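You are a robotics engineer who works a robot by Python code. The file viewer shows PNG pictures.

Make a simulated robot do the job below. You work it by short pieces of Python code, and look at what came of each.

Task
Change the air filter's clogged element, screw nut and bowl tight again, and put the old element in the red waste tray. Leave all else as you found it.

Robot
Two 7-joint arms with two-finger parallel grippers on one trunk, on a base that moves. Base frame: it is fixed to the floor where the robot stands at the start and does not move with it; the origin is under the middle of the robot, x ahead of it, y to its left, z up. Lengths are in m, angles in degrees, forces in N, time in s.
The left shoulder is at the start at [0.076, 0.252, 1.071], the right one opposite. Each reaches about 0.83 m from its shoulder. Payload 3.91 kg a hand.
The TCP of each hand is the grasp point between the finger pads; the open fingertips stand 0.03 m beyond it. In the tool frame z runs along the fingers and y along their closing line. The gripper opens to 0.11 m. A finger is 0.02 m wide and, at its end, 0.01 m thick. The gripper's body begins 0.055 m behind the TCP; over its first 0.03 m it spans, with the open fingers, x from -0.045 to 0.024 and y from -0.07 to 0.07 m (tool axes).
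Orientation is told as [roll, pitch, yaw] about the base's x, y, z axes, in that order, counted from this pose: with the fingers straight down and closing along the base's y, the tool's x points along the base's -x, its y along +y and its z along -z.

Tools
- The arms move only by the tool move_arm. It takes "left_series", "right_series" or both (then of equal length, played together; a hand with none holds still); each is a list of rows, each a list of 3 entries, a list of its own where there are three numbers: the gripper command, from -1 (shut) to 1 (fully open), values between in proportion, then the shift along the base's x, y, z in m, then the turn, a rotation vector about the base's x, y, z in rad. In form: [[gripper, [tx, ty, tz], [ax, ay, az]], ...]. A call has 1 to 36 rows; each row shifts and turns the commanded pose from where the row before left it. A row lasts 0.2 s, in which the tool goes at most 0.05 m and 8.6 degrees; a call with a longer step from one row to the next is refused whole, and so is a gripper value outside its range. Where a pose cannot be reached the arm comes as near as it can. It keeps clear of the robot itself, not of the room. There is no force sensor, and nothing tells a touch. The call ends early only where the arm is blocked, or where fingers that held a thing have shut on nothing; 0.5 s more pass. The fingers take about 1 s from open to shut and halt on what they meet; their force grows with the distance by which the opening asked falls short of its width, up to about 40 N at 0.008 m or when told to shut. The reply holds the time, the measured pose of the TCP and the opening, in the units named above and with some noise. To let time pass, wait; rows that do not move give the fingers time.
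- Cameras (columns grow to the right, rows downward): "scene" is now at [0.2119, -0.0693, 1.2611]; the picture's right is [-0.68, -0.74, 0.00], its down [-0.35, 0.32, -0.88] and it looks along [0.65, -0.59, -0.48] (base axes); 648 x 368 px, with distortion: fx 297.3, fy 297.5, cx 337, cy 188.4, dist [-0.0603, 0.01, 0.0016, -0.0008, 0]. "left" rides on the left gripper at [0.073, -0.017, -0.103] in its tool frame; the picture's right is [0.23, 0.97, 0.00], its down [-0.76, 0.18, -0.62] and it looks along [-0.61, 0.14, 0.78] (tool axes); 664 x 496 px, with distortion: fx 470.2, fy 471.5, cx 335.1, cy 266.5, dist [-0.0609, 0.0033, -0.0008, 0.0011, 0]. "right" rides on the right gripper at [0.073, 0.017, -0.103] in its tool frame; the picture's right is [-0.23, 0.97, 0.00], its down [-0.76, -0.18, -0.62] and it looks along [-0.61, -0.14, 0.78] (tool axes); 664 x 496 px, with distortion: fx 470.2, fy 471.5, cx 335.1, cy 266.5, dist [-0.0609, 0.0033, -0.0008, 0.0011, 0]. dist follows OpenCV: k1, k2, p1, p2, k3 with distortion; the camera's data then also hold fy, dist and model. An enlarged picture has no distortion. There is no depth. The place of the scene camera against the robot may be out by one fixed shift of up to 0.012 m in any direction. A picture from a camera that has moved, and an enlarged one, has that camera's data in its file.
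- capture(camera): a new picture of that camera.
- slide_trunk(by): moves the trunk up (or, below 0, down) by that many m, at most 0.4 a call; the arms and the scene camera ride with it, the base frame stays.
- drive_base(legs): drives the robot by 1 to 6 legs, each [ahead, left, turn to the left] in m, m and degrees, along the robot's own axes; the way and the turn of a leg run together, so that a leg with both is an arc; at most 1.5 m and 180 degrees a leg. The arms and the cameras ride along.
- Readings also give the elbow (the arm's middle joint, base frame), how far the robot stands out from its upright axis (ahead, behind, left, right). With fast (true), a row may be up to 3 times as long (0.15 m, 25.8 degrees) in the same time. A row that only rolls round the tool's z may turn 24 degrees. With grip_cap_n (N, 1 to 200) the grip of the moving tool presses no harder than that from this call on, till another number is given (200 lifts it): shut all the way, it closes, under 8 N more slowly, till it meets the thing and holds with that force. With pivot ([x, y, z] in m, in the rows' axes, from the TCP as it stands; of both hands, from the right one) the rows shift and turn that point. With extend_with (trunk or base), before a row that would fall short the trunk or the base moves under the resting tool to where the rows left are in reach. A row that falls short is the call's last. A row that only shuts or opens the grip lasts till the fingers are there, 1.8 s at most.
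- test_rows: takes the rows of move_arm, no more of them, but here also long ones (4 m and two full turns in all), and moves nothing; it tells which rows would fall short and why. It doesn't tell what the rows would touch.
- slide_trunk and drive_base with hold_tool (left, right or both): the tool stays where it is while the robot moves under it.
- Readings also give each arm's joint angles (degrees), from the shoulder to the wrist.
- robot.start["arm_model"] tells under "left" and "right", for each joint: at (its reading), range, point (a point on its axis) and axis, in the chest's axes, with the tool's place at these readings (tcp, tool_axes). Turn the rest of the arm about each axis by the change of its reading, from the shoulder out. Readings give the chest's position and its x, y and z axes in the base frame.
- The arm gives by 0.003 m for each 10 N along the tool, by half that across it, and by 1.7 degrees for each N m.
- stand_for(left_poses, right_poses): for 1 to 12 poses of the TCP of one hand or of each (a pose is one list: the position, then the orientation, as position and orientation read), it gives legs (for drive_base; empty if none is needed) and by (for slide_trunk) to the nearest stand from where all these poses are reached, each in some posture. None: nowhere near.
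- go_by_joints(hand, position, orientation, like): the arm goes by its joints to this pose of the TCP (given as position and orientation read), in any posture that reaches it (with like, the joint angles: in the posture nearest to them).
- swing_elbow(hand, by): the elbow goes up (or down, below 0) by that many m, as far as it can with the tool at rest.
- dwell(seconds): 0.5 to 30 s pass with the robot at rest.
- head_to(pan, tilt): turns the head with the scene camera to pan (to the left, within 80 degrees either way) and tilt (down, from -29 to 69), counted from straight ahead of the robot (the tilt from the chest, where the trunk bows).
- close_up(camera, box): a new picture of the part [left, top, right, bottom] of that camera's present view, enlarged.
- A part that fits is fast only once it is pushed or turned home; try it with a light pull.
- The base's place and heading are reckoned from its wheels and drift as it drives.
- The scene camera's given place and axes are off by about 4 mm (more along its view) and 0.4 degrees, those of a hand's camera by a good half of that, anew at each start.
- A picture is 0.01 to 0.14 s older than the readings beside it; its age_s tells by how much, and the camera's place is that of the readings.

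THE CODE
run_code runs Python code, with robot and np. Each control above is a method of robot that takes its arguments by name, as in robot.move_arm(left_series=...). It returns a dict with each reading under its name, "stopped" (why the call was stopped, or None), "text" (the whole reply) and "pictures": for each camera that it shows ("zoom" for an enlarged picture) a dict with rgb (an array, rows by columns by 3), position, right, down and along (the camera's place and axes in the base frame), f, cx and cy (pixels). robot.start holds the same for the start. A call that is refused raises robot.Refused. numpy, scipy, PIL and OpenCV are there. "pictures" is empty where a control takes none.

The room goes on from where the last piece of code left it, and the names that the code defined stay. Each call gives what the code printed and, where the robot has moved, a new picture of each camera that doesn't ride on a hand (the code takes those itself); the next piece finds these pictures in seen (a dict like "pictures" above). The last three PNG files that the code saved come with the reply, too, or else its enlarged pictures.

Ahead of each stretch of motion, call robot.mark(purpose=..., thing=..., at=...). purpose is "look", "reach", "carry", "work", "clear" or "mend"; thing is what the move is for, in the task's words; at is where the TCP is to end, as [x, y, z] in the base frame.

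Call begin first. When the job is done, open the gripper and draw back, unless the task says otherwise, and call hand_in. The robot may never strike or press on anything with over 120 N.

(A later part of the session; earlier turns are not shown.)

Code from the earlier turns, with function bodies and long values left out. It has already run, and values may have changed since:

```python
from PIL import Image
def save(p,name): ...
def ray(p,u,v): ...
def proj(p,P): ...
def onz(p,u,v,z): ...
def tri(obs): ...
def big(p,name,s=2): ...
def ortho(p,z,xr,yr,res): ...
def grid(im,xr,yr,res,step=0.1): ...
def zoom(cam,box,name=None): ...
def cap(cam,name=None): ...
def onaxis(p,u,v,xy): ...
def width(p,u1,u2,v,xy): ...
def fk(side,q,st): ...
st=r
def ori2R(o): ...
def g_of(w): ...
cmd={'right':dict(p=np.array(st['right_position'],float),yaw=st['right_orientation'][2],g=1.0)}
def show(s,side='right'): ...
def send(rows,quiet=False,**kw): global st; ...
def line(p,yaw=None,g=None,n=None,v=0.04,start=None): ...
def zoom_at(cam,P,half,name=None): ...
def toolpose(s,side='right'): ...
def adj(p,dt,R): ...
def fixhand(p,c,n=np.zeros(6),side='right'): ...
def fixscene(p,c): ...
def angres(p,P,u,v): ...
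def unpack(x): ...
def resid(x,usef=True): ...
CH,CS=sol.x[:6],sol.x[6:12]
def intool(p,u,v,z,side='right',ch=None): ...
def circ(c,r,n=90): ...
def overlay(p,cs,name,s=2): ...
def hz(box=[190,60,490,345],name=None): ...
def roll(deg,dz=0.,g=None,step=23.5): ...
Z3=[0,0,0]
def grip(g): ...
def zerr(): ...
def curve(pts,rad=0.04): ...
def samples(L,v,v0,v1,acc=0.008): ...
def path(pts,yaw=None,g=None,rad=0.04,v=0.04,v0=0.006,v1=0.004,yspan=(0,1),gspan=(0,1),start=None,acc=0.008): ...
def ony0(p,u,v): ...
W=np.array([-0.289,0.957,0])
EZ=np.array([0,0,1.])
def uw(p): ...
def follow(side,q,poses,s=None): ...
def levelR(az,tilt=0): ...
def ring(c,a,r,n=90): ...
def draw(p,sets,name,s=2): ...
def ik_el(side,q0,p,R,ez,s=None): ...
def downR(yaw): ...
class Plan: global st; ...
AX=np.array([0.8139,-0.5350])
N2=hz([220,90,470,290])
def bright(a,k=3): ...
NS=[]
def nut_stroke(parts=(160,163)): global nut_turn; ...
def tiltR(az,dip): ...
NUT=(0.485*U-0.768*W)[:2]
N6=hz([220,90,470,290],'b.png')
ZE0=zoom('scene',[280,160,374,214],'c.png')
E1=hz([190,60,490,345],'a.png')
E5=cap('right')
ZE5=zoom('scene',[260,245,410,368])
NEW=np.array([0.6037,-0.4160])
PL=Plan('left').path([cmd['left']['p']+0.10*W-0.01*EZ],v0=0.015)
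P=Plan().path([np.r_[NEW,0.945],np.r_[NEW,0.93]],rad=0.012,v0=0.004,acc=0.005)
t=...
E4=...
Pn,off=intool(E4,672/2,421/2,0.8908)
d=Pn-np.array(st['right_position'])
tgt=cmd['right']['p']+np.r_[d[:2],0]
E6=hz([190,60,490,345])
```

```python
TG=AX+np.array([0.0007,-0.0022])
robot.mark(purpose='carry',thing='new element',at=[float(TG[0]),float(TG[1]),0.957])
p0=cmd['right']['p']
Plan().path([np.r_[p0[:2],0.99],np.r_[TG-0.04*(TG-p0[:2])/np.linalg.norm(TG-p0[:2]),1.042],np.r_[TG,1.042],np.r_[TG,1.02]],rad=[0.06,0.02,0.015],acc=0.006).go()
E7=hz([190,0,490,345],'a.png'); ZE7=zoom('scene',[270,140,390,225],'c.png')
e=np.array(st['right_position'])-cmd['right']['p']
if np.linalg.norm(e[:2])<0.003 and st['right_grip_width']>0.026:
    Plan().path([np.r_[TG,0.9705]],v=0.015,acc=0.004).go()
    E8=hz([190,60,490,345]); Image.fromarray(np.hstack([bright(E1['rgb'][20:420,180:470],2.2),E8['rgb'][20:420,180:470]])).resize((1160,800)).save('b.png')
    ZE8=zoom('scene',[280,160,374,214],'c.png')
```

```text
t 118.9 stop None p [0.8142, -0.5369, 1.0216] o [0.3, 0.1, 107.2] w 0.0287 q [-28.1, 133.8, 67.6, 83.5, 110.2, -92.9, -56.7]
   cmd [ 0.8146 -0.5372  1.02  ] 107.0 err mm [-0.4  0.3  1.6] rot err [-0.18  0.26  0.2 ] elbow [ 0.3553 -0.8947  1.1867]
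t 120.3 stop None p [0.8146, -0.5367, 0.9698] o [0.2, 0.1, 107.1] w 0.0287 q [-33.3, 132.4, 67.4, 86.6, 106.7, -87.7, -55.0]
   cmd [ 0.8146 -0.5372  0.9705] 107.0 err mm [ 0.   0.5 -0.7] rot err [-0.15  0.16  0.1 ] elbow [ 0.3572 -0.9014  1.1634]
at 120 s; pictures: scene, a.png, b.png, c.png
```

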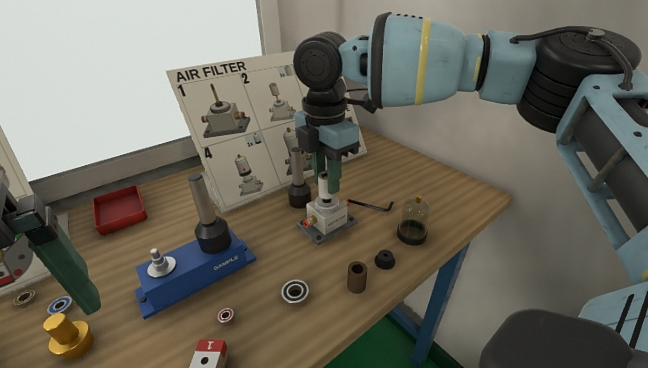

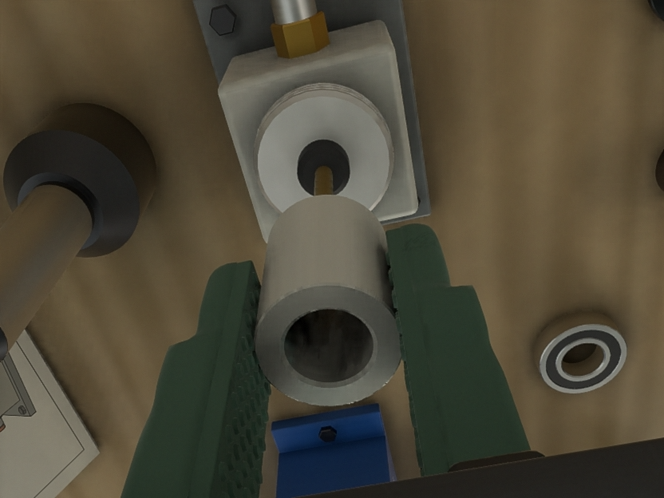

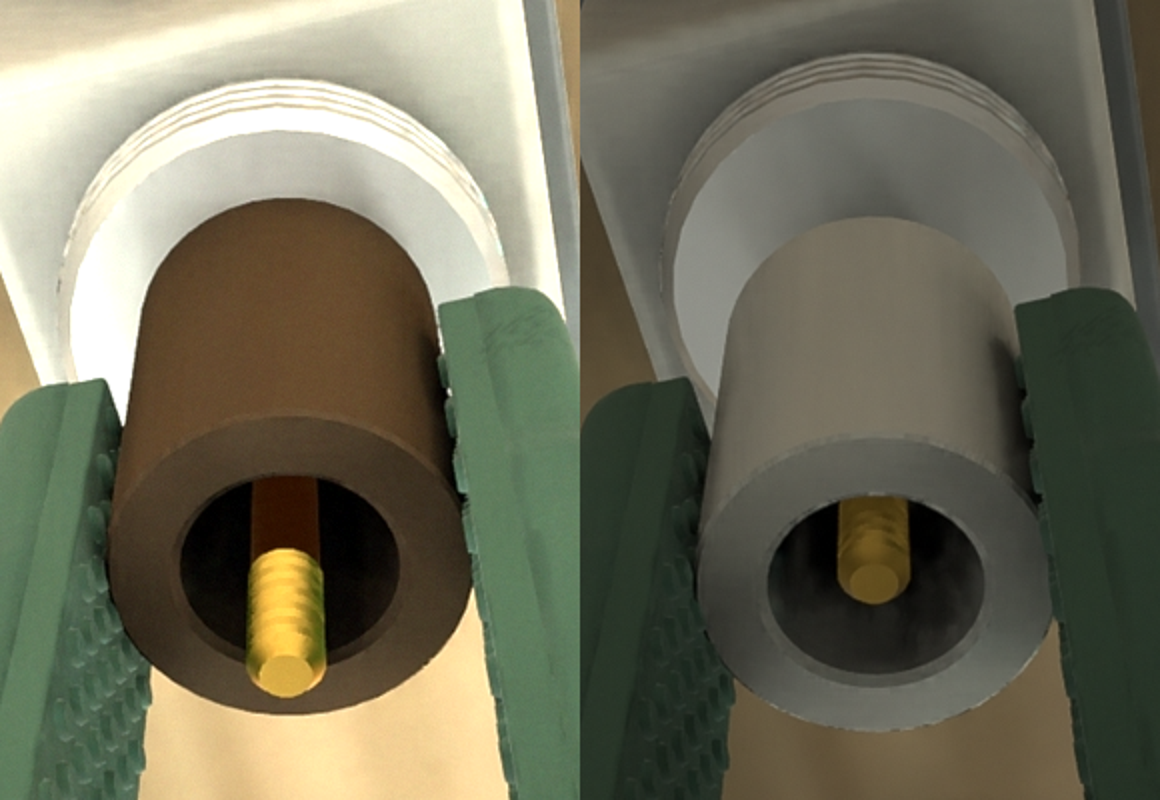

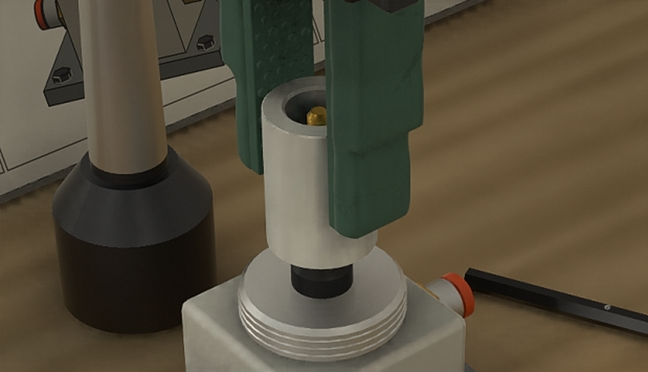

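```python
robot.mark(purpose='work',thing='new element',at=[float(TG[0]),float(TG[1]),0.957])
Plan().line(np.r_[TG+np.array([0.0001,-0.0002]),0.9535],n=5).go()
E9=hz([190,60,490,345]); Image.fromarray(np.hstack([bright(E1['rgb'][20:420,180:470],2.2),E9['rgb'][20:420,180:470]])).resize((1160,800)).save('b.png')
ZE9=zoom('scene',[280,160,374,214]); Image.fromarray(np.hstack([ZE0['rgb'][60:,180:470],ZE9['rgb'][60:,180:470]])).resize((1160,624)).save('c.png')
```

```text
t 121.6 stop None p [0.8143, -0.5353, 0.9564] o [0.1, 0.2, 107.3] w 0.0287 q [-34.4, 132.2, 66.7, 87.3, 106.0, -86.0, -54.8]
   cmd [ 0.8147 -0.5374  0.9535] 107.0 err mm [-0.4  2.1  2.9] rot err [-0.22  0.04  0.3 ] elbow [ 0.3592 -0.9039  1.1622]
at 122 s; pictures: scene, b.png, c.png
```

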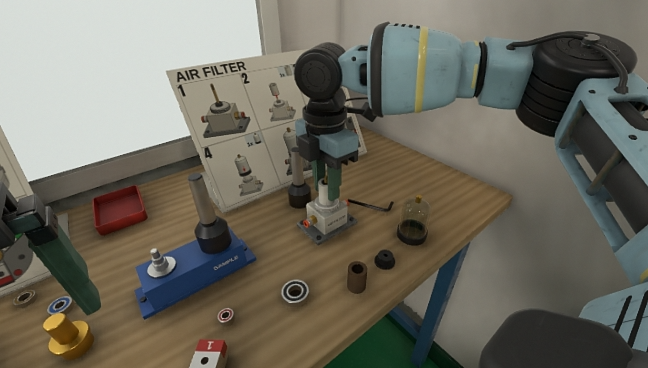

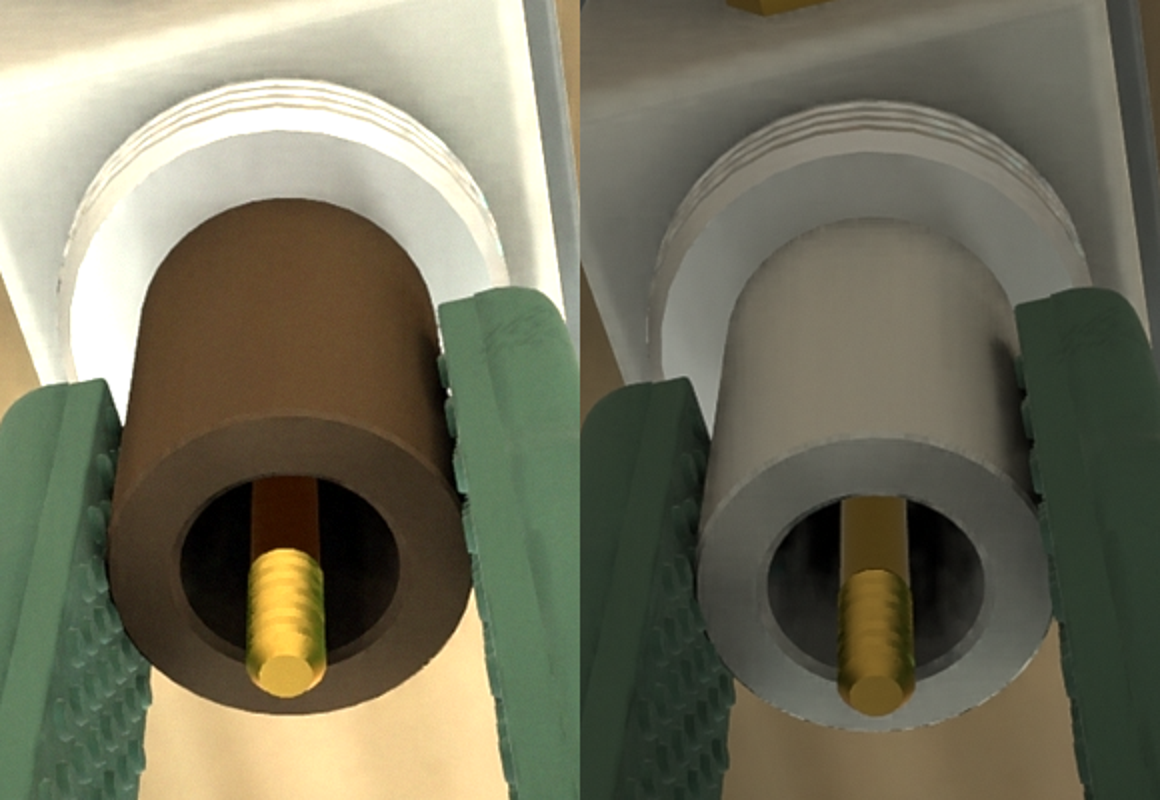

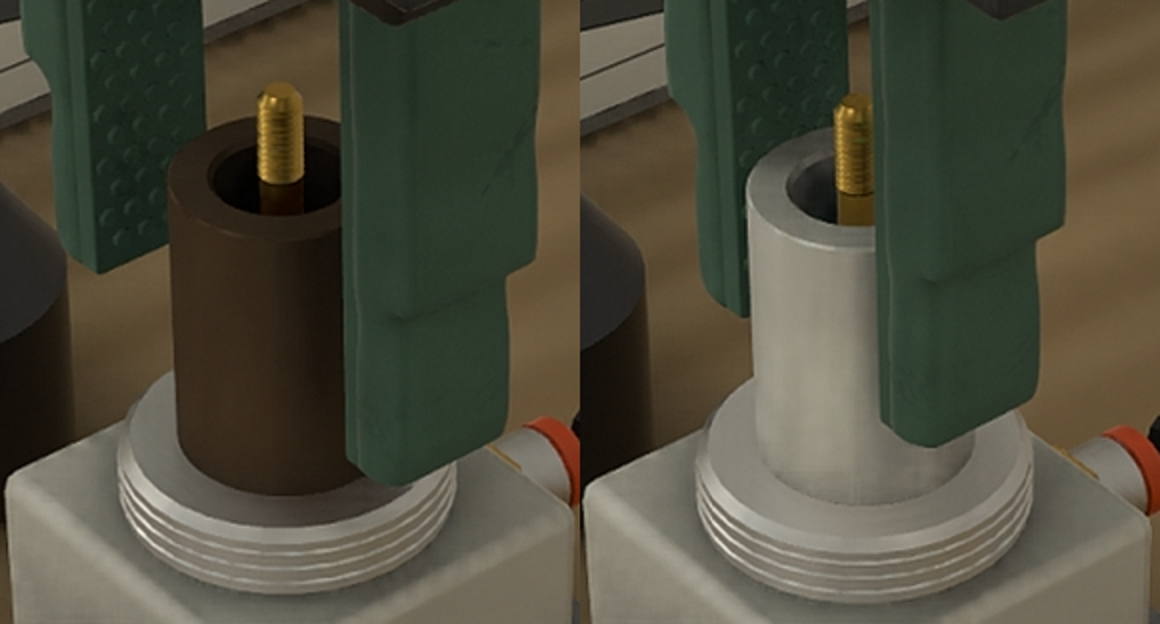

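```python
robot.mark(purpose='reach',thing='nut',at=[float(NUT[0]),float(NUT[1]),0.887])
p0=cmd['right']['p']
P=Plan().grip(-0.1).path([np.r_[p0[:2],1.03],np.r_[NUT,1.0],np.r_[NUT,0.91]],rad=[0.02,0.06])
assert all(r_[0]>-0.11 for r_ in P.rows)
P.go(grip_cap_n=200)
N7=hz([220,40,470,290]); overlay(fixhand(N7,CH),[(np.r_[0.6851,-0.5929,0.8672],0.0132),(np.r_[0.6851,-0.5929,0.8672],0.0035),(np.r_[st['right_position'][:2],0.8672],0.001)],'b.png')
ZE10=zoom('scene',[280,160,374,214],'c.png')
```

```text
t 124.6 stop None p [0.6852, -0.5925, 0.9094] o [0.2, 0.2, 107.3] w 0.0496 q [-29.7, 110.6, 62.1, 121.4, 97.9, -84.4, -41.2]
   cmd [ 0.6861 -0.5948  0.91  ] 107.0 err mm [-0.897  2.311 -0.6  ] rot err [-0.25  0.13  0.3 ] elbow [ 0.2615 -0.9765  1.1263]
at 125 s; pictures: scene, b.png, c.png
```

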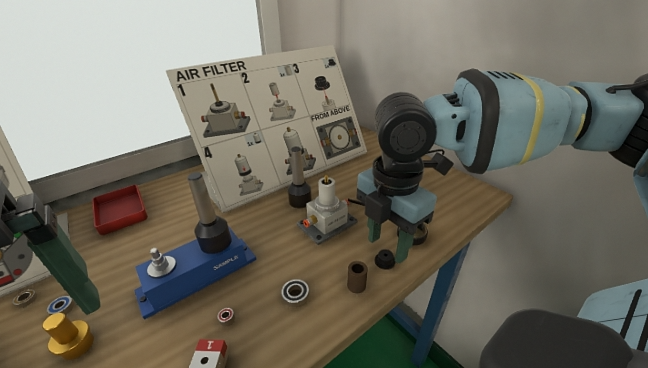

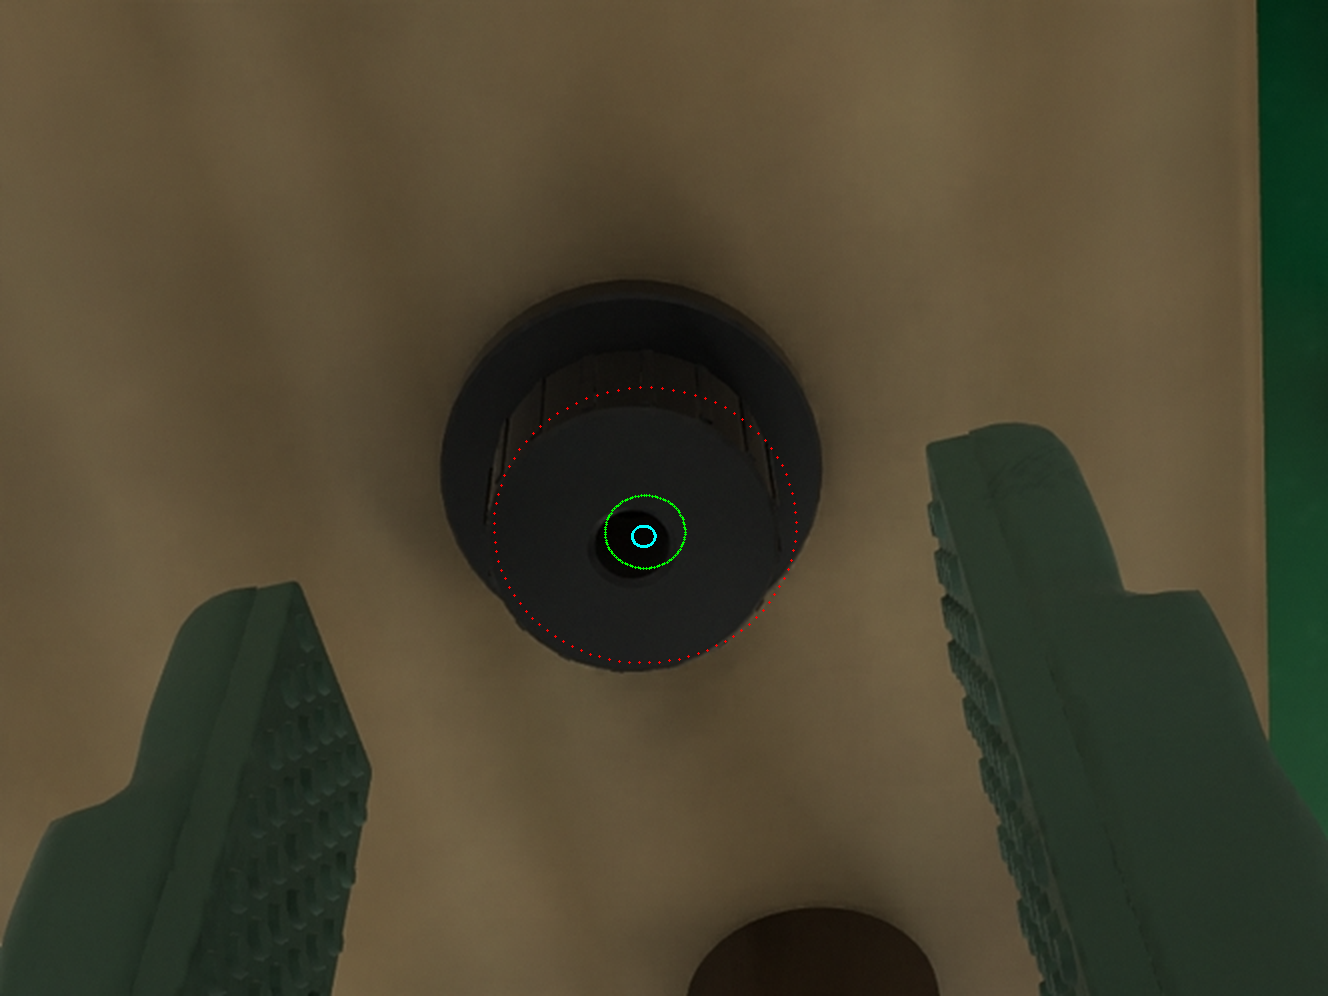

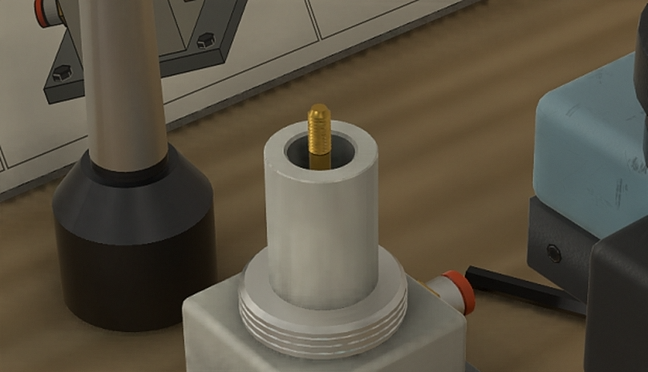

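```python
Pn,off=intool(N7,632/2,546/2,0.8672); print(Pn,off)
d=Pn-np.array(st['right_position']); tgt=cmd['right']['p']+np.r_[d[:2]*0.7,0]; tgt[2]=0.8868
Plan().path([tgt],g=-0.3).grip(-1).go()
N8=hz([220,90,470,290])
Image.fromarray(np.hstack([bright(n['rgb'][90:400,170:450],2.5) for n in (N2,N6,N8)])).resize((1680,620)).save('a.png')
```

```text
[ 0.6861 -0.5915  0.8672] [-0.0009 -0.0013  0.0422]
t 126.0 stop None p [0.6857, -0.5926, 0.8875] o [0.2, 0.2, 107.3] w 0.0246 q [-31.6, 110.8, 60.2, 121.5, 95.5, -81.5, -41.0]
   cmd [ 0.6867 -0.5941  0.8868] 107.0 err mm [-1.046   1.4876  0.7   ] rot err [-0.25  0.13  0.3 ] elbow [ 0.2657 -0.976   1.1207]
at 126 s; pictures: scene, a.png
```

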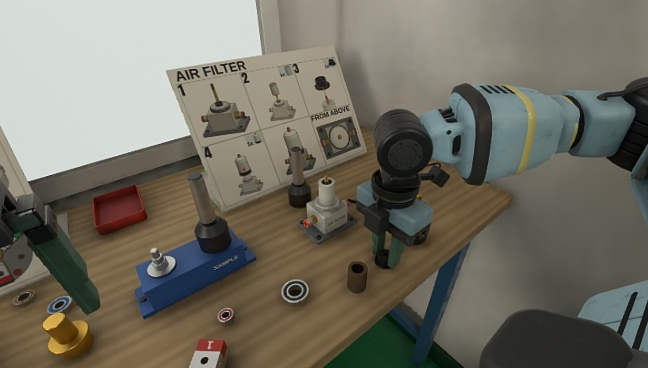

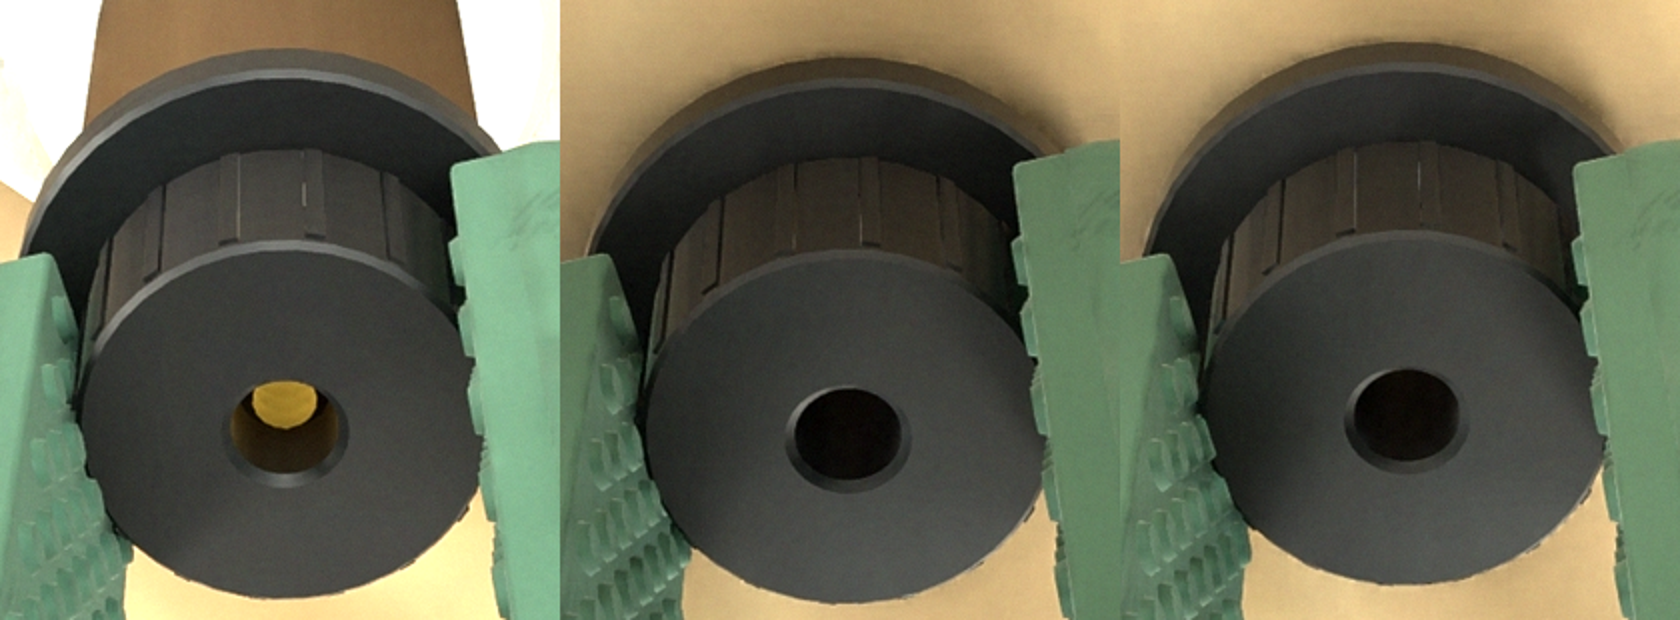

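```python
robot.mark(purpose='carry',thing='nut',at=[0.8139,-0.535,0.992])
p0=cmd['right']['p']; TG=np.array([0.8140,-0.5355])
dv=(TG-p0[:2])/np.linalg.norm(TG-p0[:2])
Plan().path([np.r_[p0[:2],0.99],np.r_[TG-0.04*dv,1.028],np.r_[TG,1.028],np.r_[TG,1.007]],yaw=209,rad=[0.05,0.02,0.015],acc=0.006,yspan=(0.2,1)).go()
N9=hz([200,20,490,290]); 
t,Rt=toolpose(st)
overlay(fixhand(N9,CH),[(np.r_[AX,0.9515],0.0147),(np.r_[AX,0.9112],0.0215),(t+Rt@np.array([0,0,0.0203]),0.0128),(t+Rt@np.array([0,0,0.0203]),0.0035)],'b.png')
ZN9=zoom('scene',[295,152,359,196]); big(ZN9,'c.png')
```

```text
t 129.6 stop None p [0.8148, -0.5335, 1.0083] o [0.2, 0.2, -150.8] w 0.0246 q [-33.5, 132.6, 74.0, 84.8, 106.0, -93.9, -156.8]
   cmd [ 0.814  -0.5355  1.007 ] 209.0 err mm [0.8 2.  1.3] rot err [-0.08 -0.27  0.2 ] elbow [ 0.3588 -0.9009  1.1654]
at 130 s; pictures: scene, b.png, c.png
```

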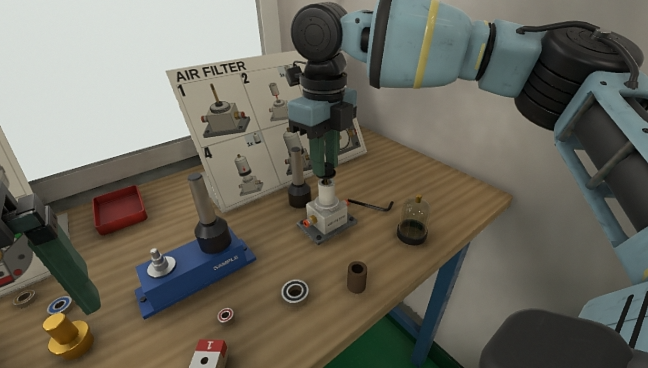

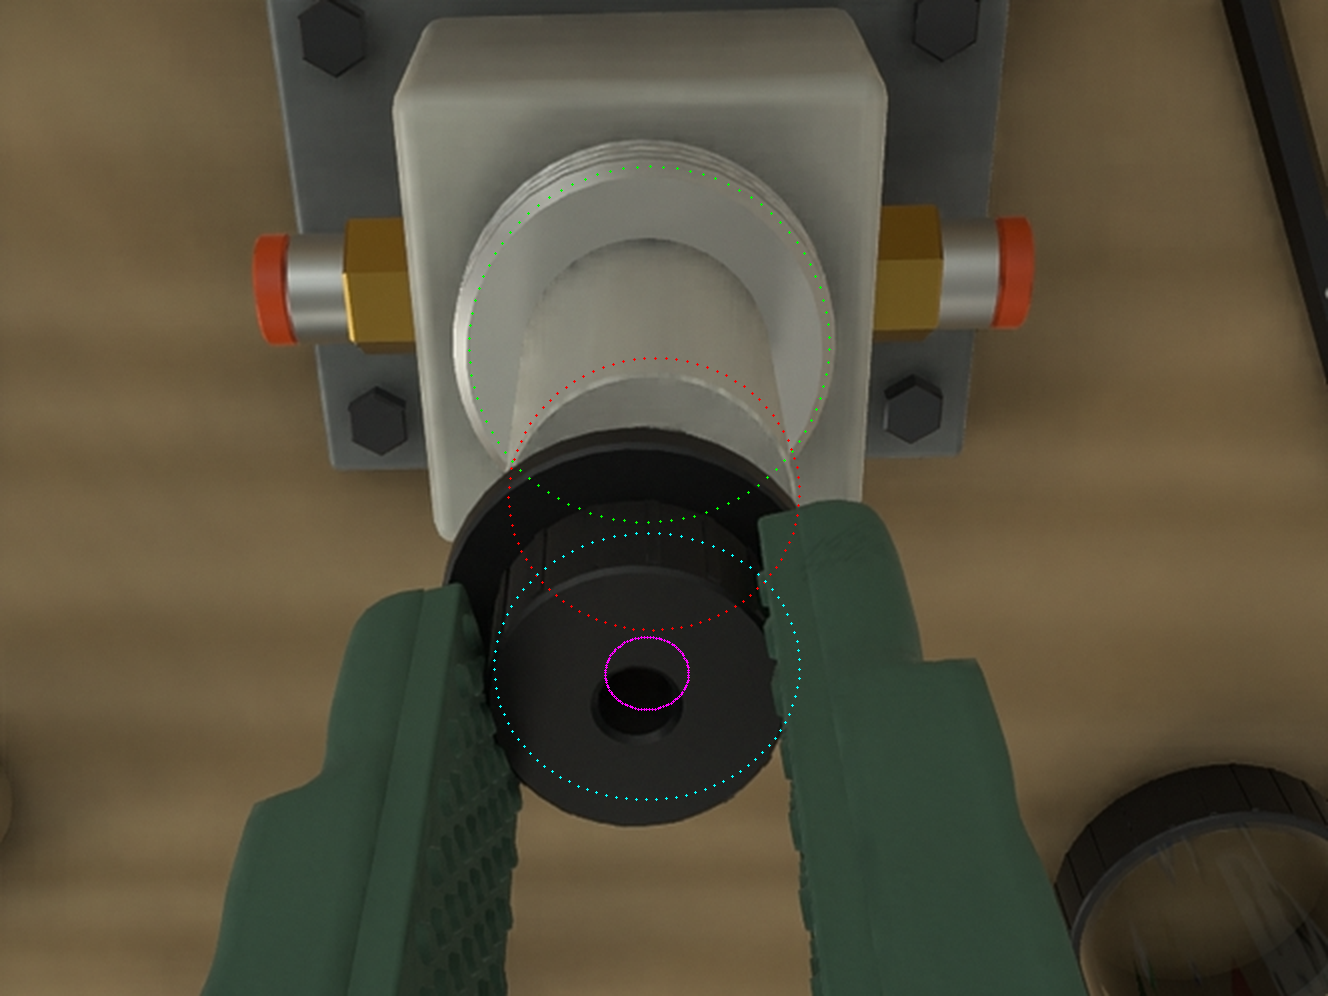

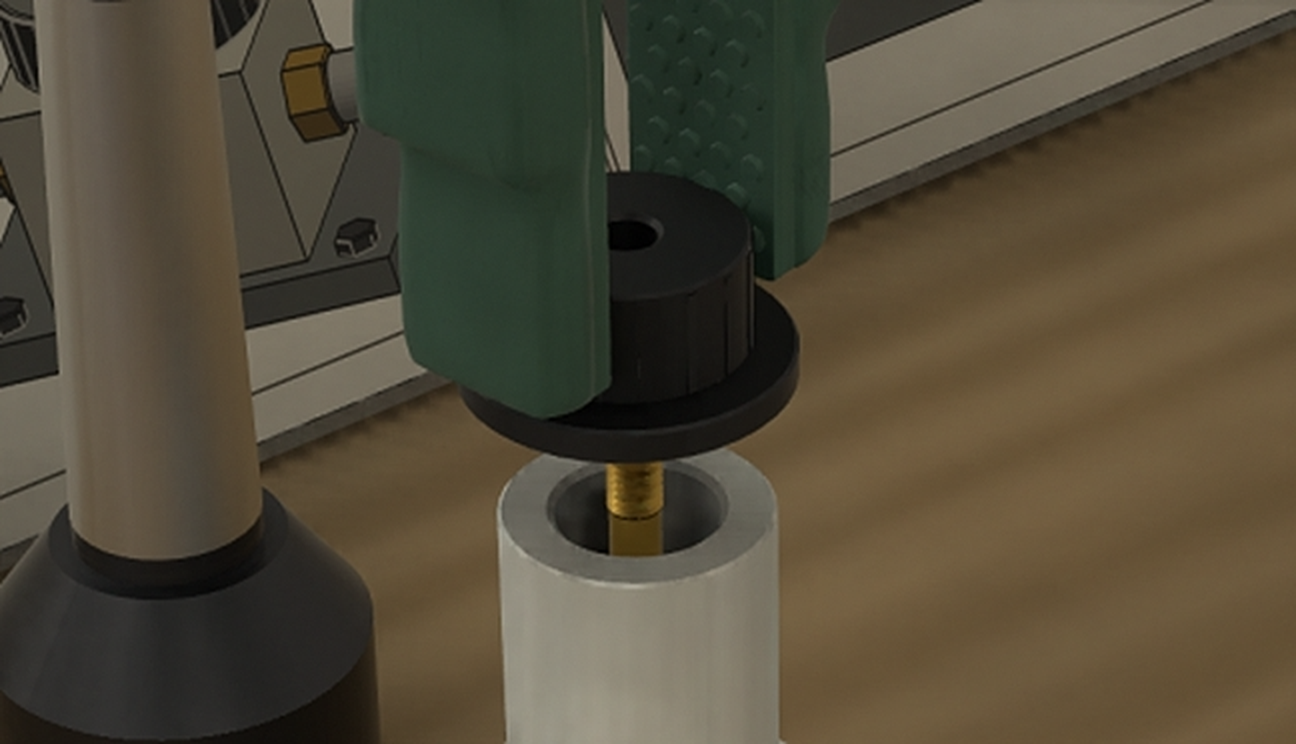

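```python
TG=TG+np.array([-0.0001,-0.0003])
Plan().line(np.r_[TG,0.9975],n=3).go()
if zerr()<2.2:
    Plan().line(np.r_[TG,0.9895],n=3).go()
N10=hz([220,90,470,290]); ZN10=zoom('scene',[280,160,374,214],'c.png')
Image.fromarray(np.hstack([bright(n['rgb'][0:400,170:450],2.2) for n in (NS[1][0],N8,N10)])).resize((1680,800)).save('a.png')
```

```text
t 130.4 stop None p [0.814, -0.5335, 1.001] o [0.2, 0.5, -150.9] w 0.0246 q [-33.9, 132.4, 73.6, 85.3, 105.6, -93.1, -156.4]
   cmd [ 0.8139 -0.5358  0.9975] 209.0 err mm [0.1 2.3 3.5] rot err [ 0.07 -0.53  0.1 ] elbow [ 0.3591 -0.9014  1.165 ]
at 130 s; pictures: scene, c.png, a.png
```

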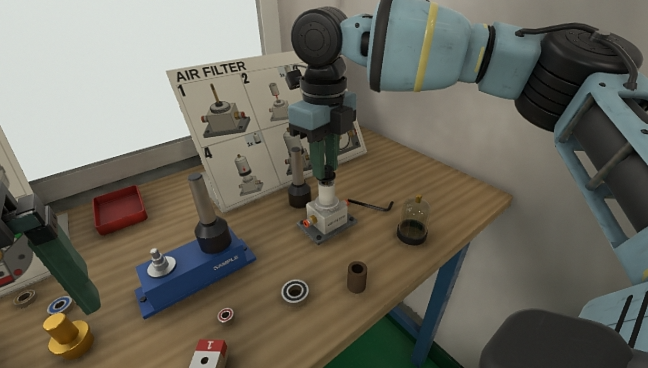

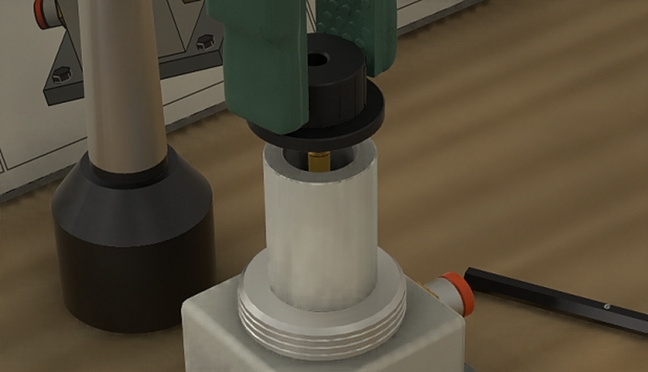

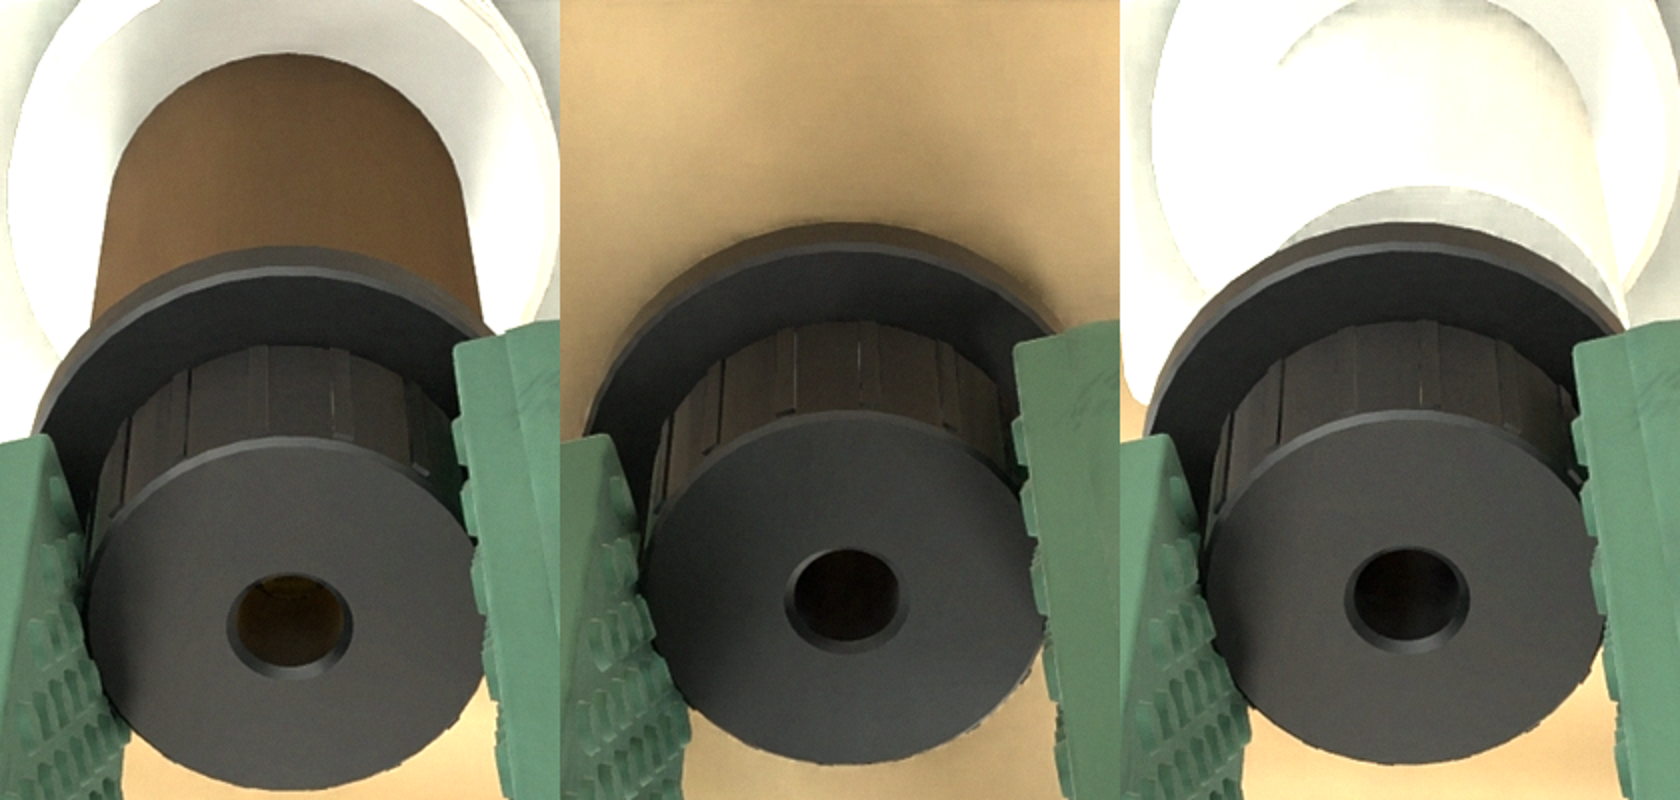

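```python
from scipy.ndimage import map_coordinates, gaussian_filter
def edgefit(p,c,r,arcs,search=0.003,zfree=False):
    g=gaussian_filter(np.log(p['rgb'].astype(float).mean(2)+8),1.0)
    o=np.array(p['position']); base=np.arctan2(o[1]-c[1],o[0]-c[0])
    a=base+np.radians(np.concatenate([np.arange(x,y,2.) for x,y in arcs])); D=np.stack([np.cos(a),np.sin(a),0*a],1)
    best=[]
    for dx in np.arange(-search,search,0.0001):
        for dy in np.arange(-search,search,0.0001):
            cc=np.array(c)+[dx,dy,0]; i=proj(p,cc+D*(r-0.00015)); e=proj(p,cc+D*(r+0.00015))
            best.append((np.abs(map_coordinates(g,i.T[::-1],order=1)-map_coordinates(g,e.T[::-1],order=1)).clip(0,0.15).mean(),dx,dy))
    b=max(best); return np.array(c)+[b[1],b[2],0],b[0]
N11=hz([200,20,490,290]); q=fixhand(N11,CH)
zt=st['right_position'][2]-0.0203
cn,s1=edgefit(q,np.r_[AX,zt-0.0005],0.013,[(110,250),(-50,50)],0.004)
cb,s2=edgefit(q,np.r_[AX,0.9112],0.0215,[(-100,100)])
print(cn,s1,cb,s2,(cn-cb)*1000)
overlay(q,[(cn,0.013),(cn+[0,0,0.0005],0.0038),(cb,0.0215),(np.r_[cb[:2],0.951],0.0145),(np.r_[cb[:2],0.9112],0.0145),(np.r_[cn[:2],zt-0.0165],0.0175)],'b.png')
```

```text
[ 0.8117 -0.5341  0.9802] 0.13861727455591297 [ 0.8168 -0.5331  0.9112] 0.07691614592177627 [-5.1 -1.  69. ]
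at 130 s; pictures: b.png
```

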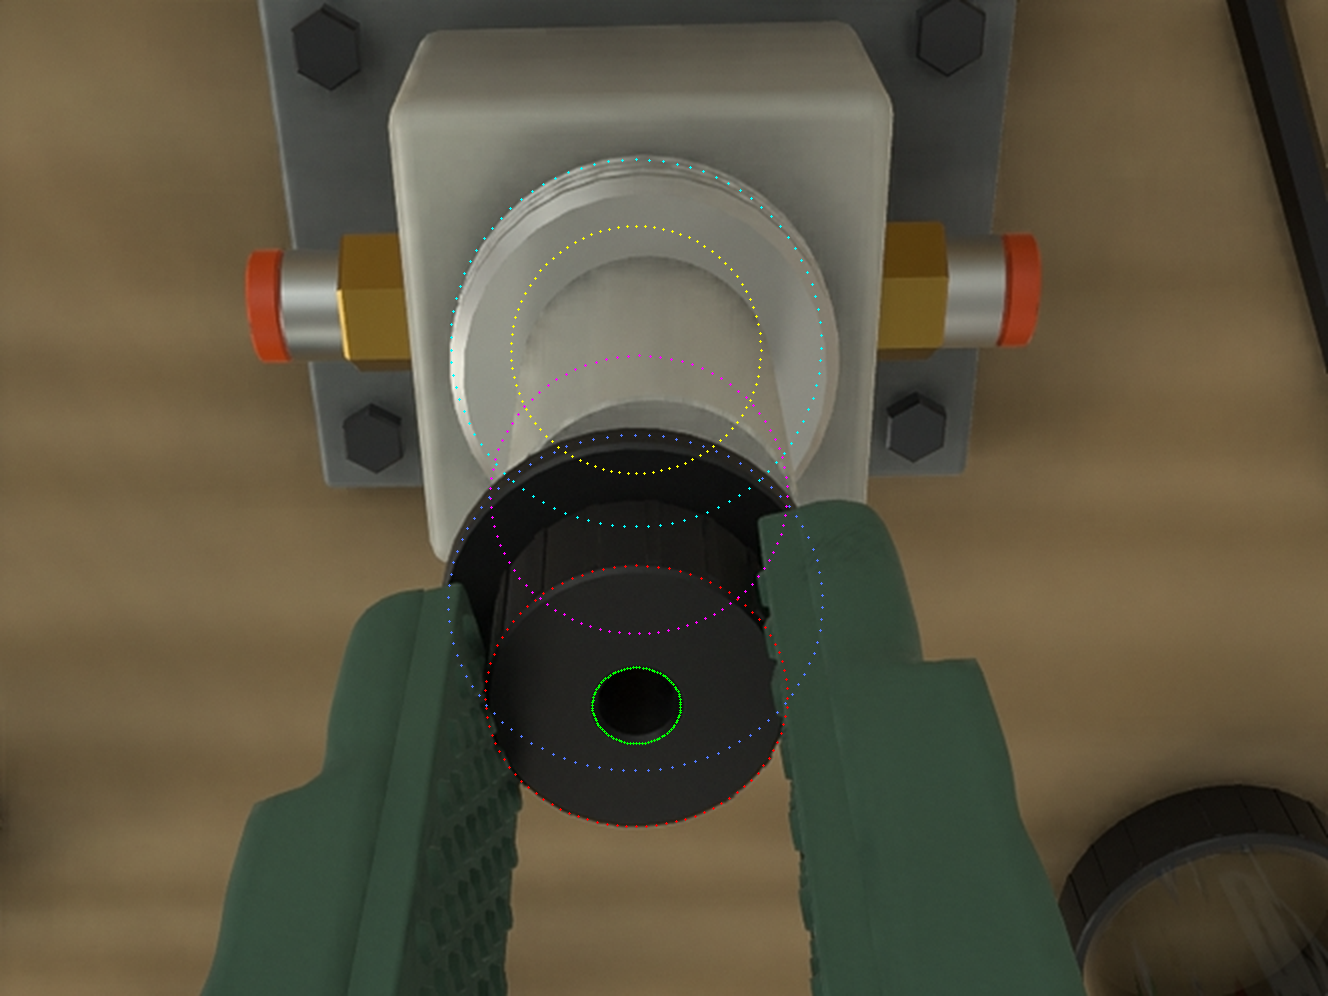

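```python
def edgefit2(p,c,r,arcs,search=0.002,sign=0):
    g=gaussian_filter(np.log(p['rgb'].astype(float).mean(2)+8),0.8)
    o=np.array(p['position']); base=np.arctan2(o[1]-c[1],o[0]-c[0])
    a=base+np.radians(np.concatenate([np.arange(x,y,2.) for x,y in arcs])); D=np.stack([np.cos(a),np.sin(a),0*a],1)
    best=[]
    for dx in np.arange(-search,search,0.0001):
        for dy in np.arange(-search,search,0.0001):
            cc=np.array(c)+[dx,dy,0]; i=proj(p,cc+D*(r-0.0002)); e=proj(p,cc+D*(r+0.0002))
            df=map_coordinates(g,i.T[::-1],order=1)-map_coordinates(g,e.T[::-1],order=1)
            best.append(((np.abs(df) if sign==0 else sign*df).mean(),dx,dy))
    b=max(best); return np.array(c)+[b[1],b[2],0]
ZN11=zoom('scene',[295,155,359,199]); qs=fixscene(ZN11,CS)
zb=0.965
h_el=edgefit2(q,np.array([0.8135,-0.5355,0.951]),0.0147,[(-60,60)],sign=-1)
h_nut=edgefit2(q,np.array([0.812,-0.534,zb]),0.0177,[(-60,60)],sign=-1)
s_el=edgefit2(qs,np.array([0.8139,-0.5355,0.951]),0.0147,[(-120,-60),(60,120)],search=0.003,sign=1)
s_nut=edgefit2(qs,np.array([0.813,-0.5345,zb]),0.0177,[(-70,85)],search=0.004,sign=-1)
print('hand',(h_nut-h_el)*1000,'scene',(s_nut-s_el)*1000)
overlay(q,[(h_el,0.0147),(h_nut,0.0177),(np.r_[h_el[:2],0.9112],0.0147),(np.r_[h_el[:2],0.9112],0.021)],'a.png')
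overlay(qs,[(s_el,0.0147),(s_nut,0.0177),(s_el,0.009)],'b.png')
A=[];b=[]
for p,e,n in ((q,h_el,h_nut),(qs,s_el,s_nut)):
    d=n-p['position']; d/=np.linalg.norm(d); M=np.eye(3)-np.outer(d,d); A.append(M); b.append(M@(n-e))
print(np.linalg.lstsq(np.vstack(A),np.concatenate(b),rcond=None)[0]*1000)
```

```text
hand [-0.3  1.6 14. ] scene [ 1.7  0.  14. ]
[ 0.0591  1.195  15.0515]
at 130 s; pictures: a.png, b.png
```

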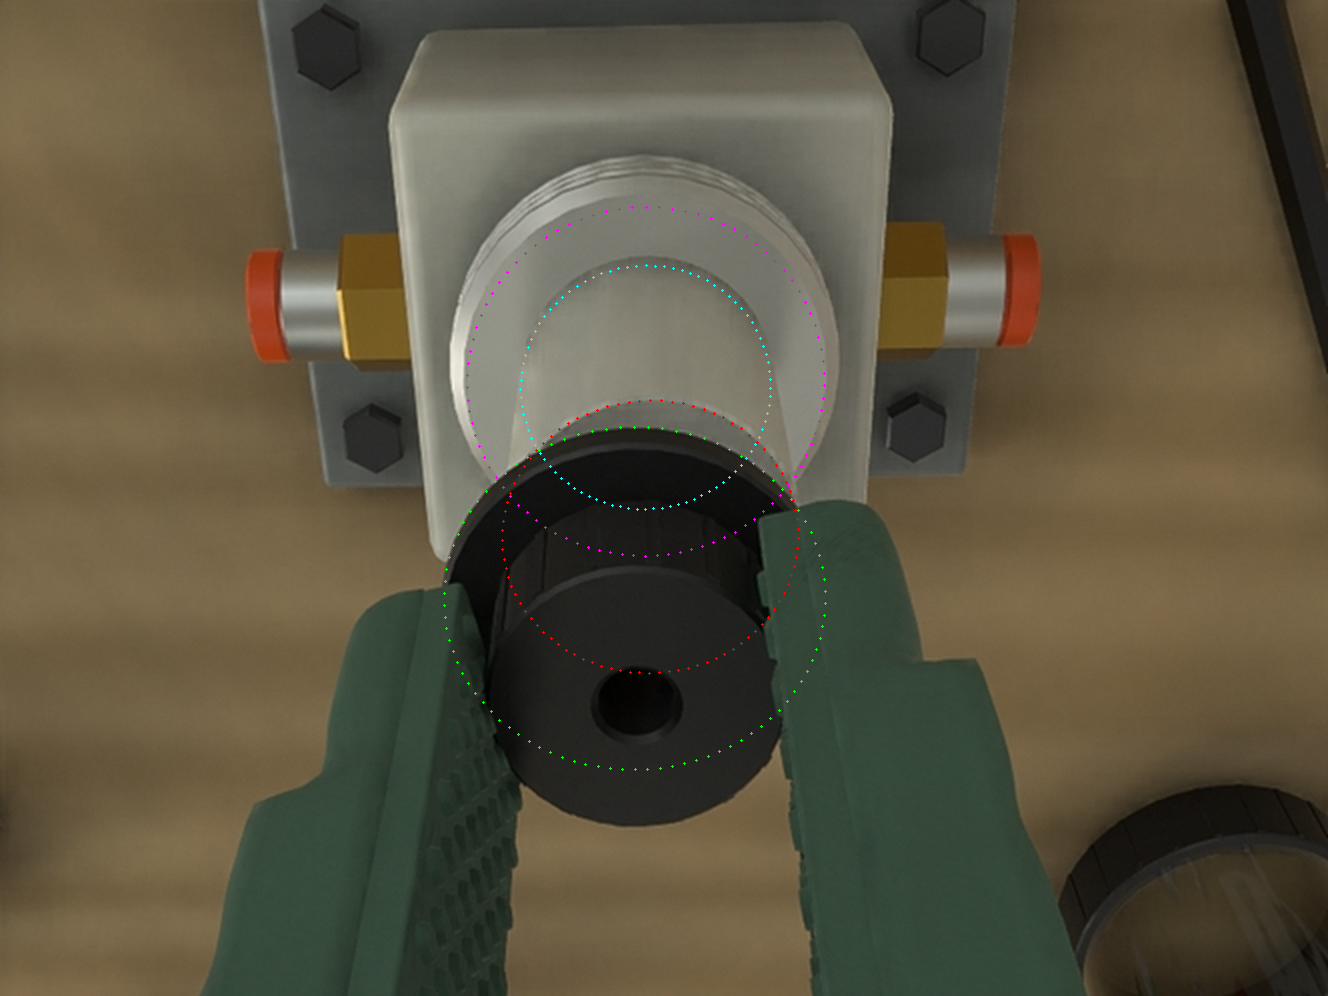

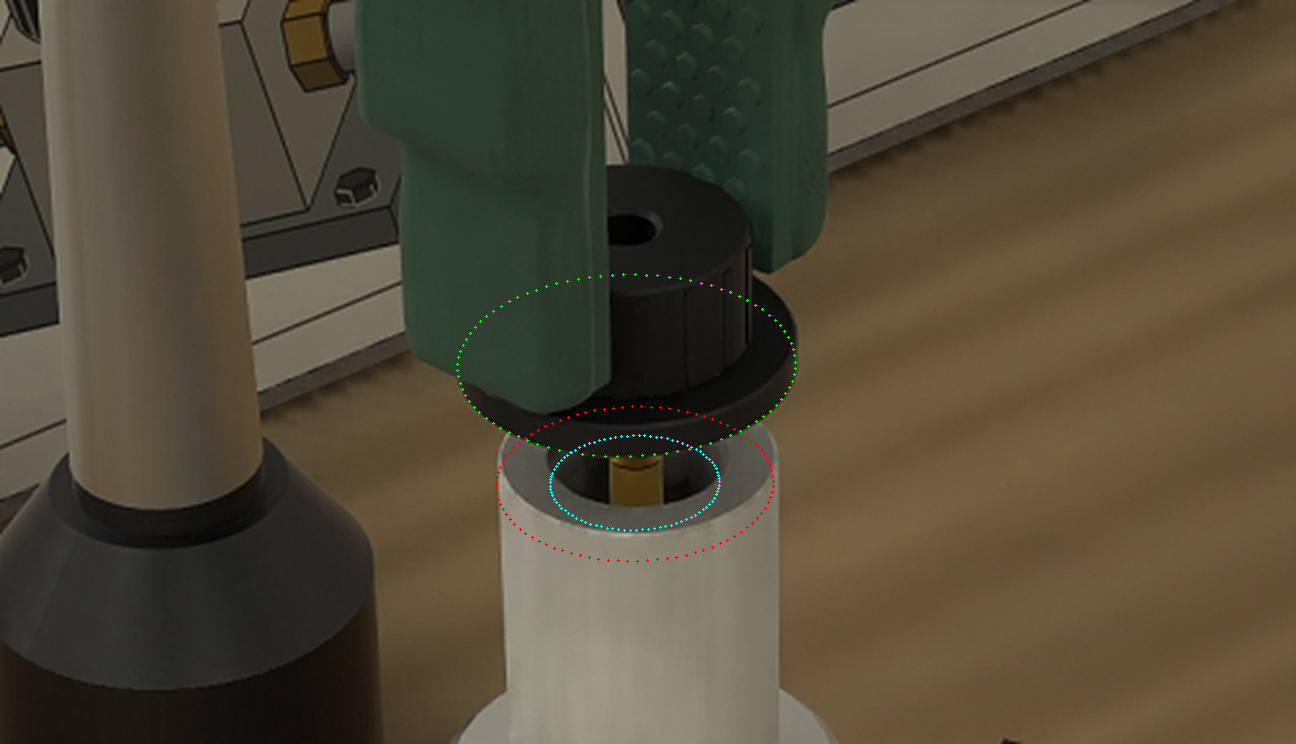

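```python
robot.mark(purpose='work',thing='nut',at=[0.8153,-0.537,0.991])
TG=TG+np.array([0.0014,-0.0013])
Plan().line(np.r_[TG,1.0005],n=1).line(np.r_[TG,0.9955],n=3).go()
if zerr()<2.2:
    Plan().line(np.r_[TG,0.9895],n=3).go()
N10=hz([220,90,470,290]); ZN10=zoom('scene',[295,155,359,199],'c.png')
Image.fromarray(np.hstack([bright(n['rgb'][0:400,170:450],1.6) for n in (NS[1][0],N8,N10)])).resize((1680,800)).save('a.png')
```

```text
t 131.5 stop None p [0.814, -0.5359, 0.9956] o [0.1, 0.1, -151.1] w 0.0246 q [-34.3, 132.2, 73.3, 85.4, 105.5, -92.6, -156.7]
   cmd [ 0.8153 -0.5371  0.9955] 209.0 err mm [-1.3  1.2  0.1] rot err [-0.04 -0.14 -0.1 ] elbow [ 0.3581 -0.9018  1.1648]
t 132.4 stop None p [0.8152, -0.5347, 0.9931] o [0.1, 0.2, -151.1] w 0.0246 q [-34.6, 132.1, 73.1, 85.5, 105.3, -92.1, -156.6]
   cmd [ 0.8153 -0.5371  0.9895] 209.0 err mm [-0.1  2.4  3.6] rot err [ 0.01 -0.22 -0.1 ] elbow [ 0.3599 -0.9038  1.1588]
at 132 s; pictures: scene, c.png, a.png
```

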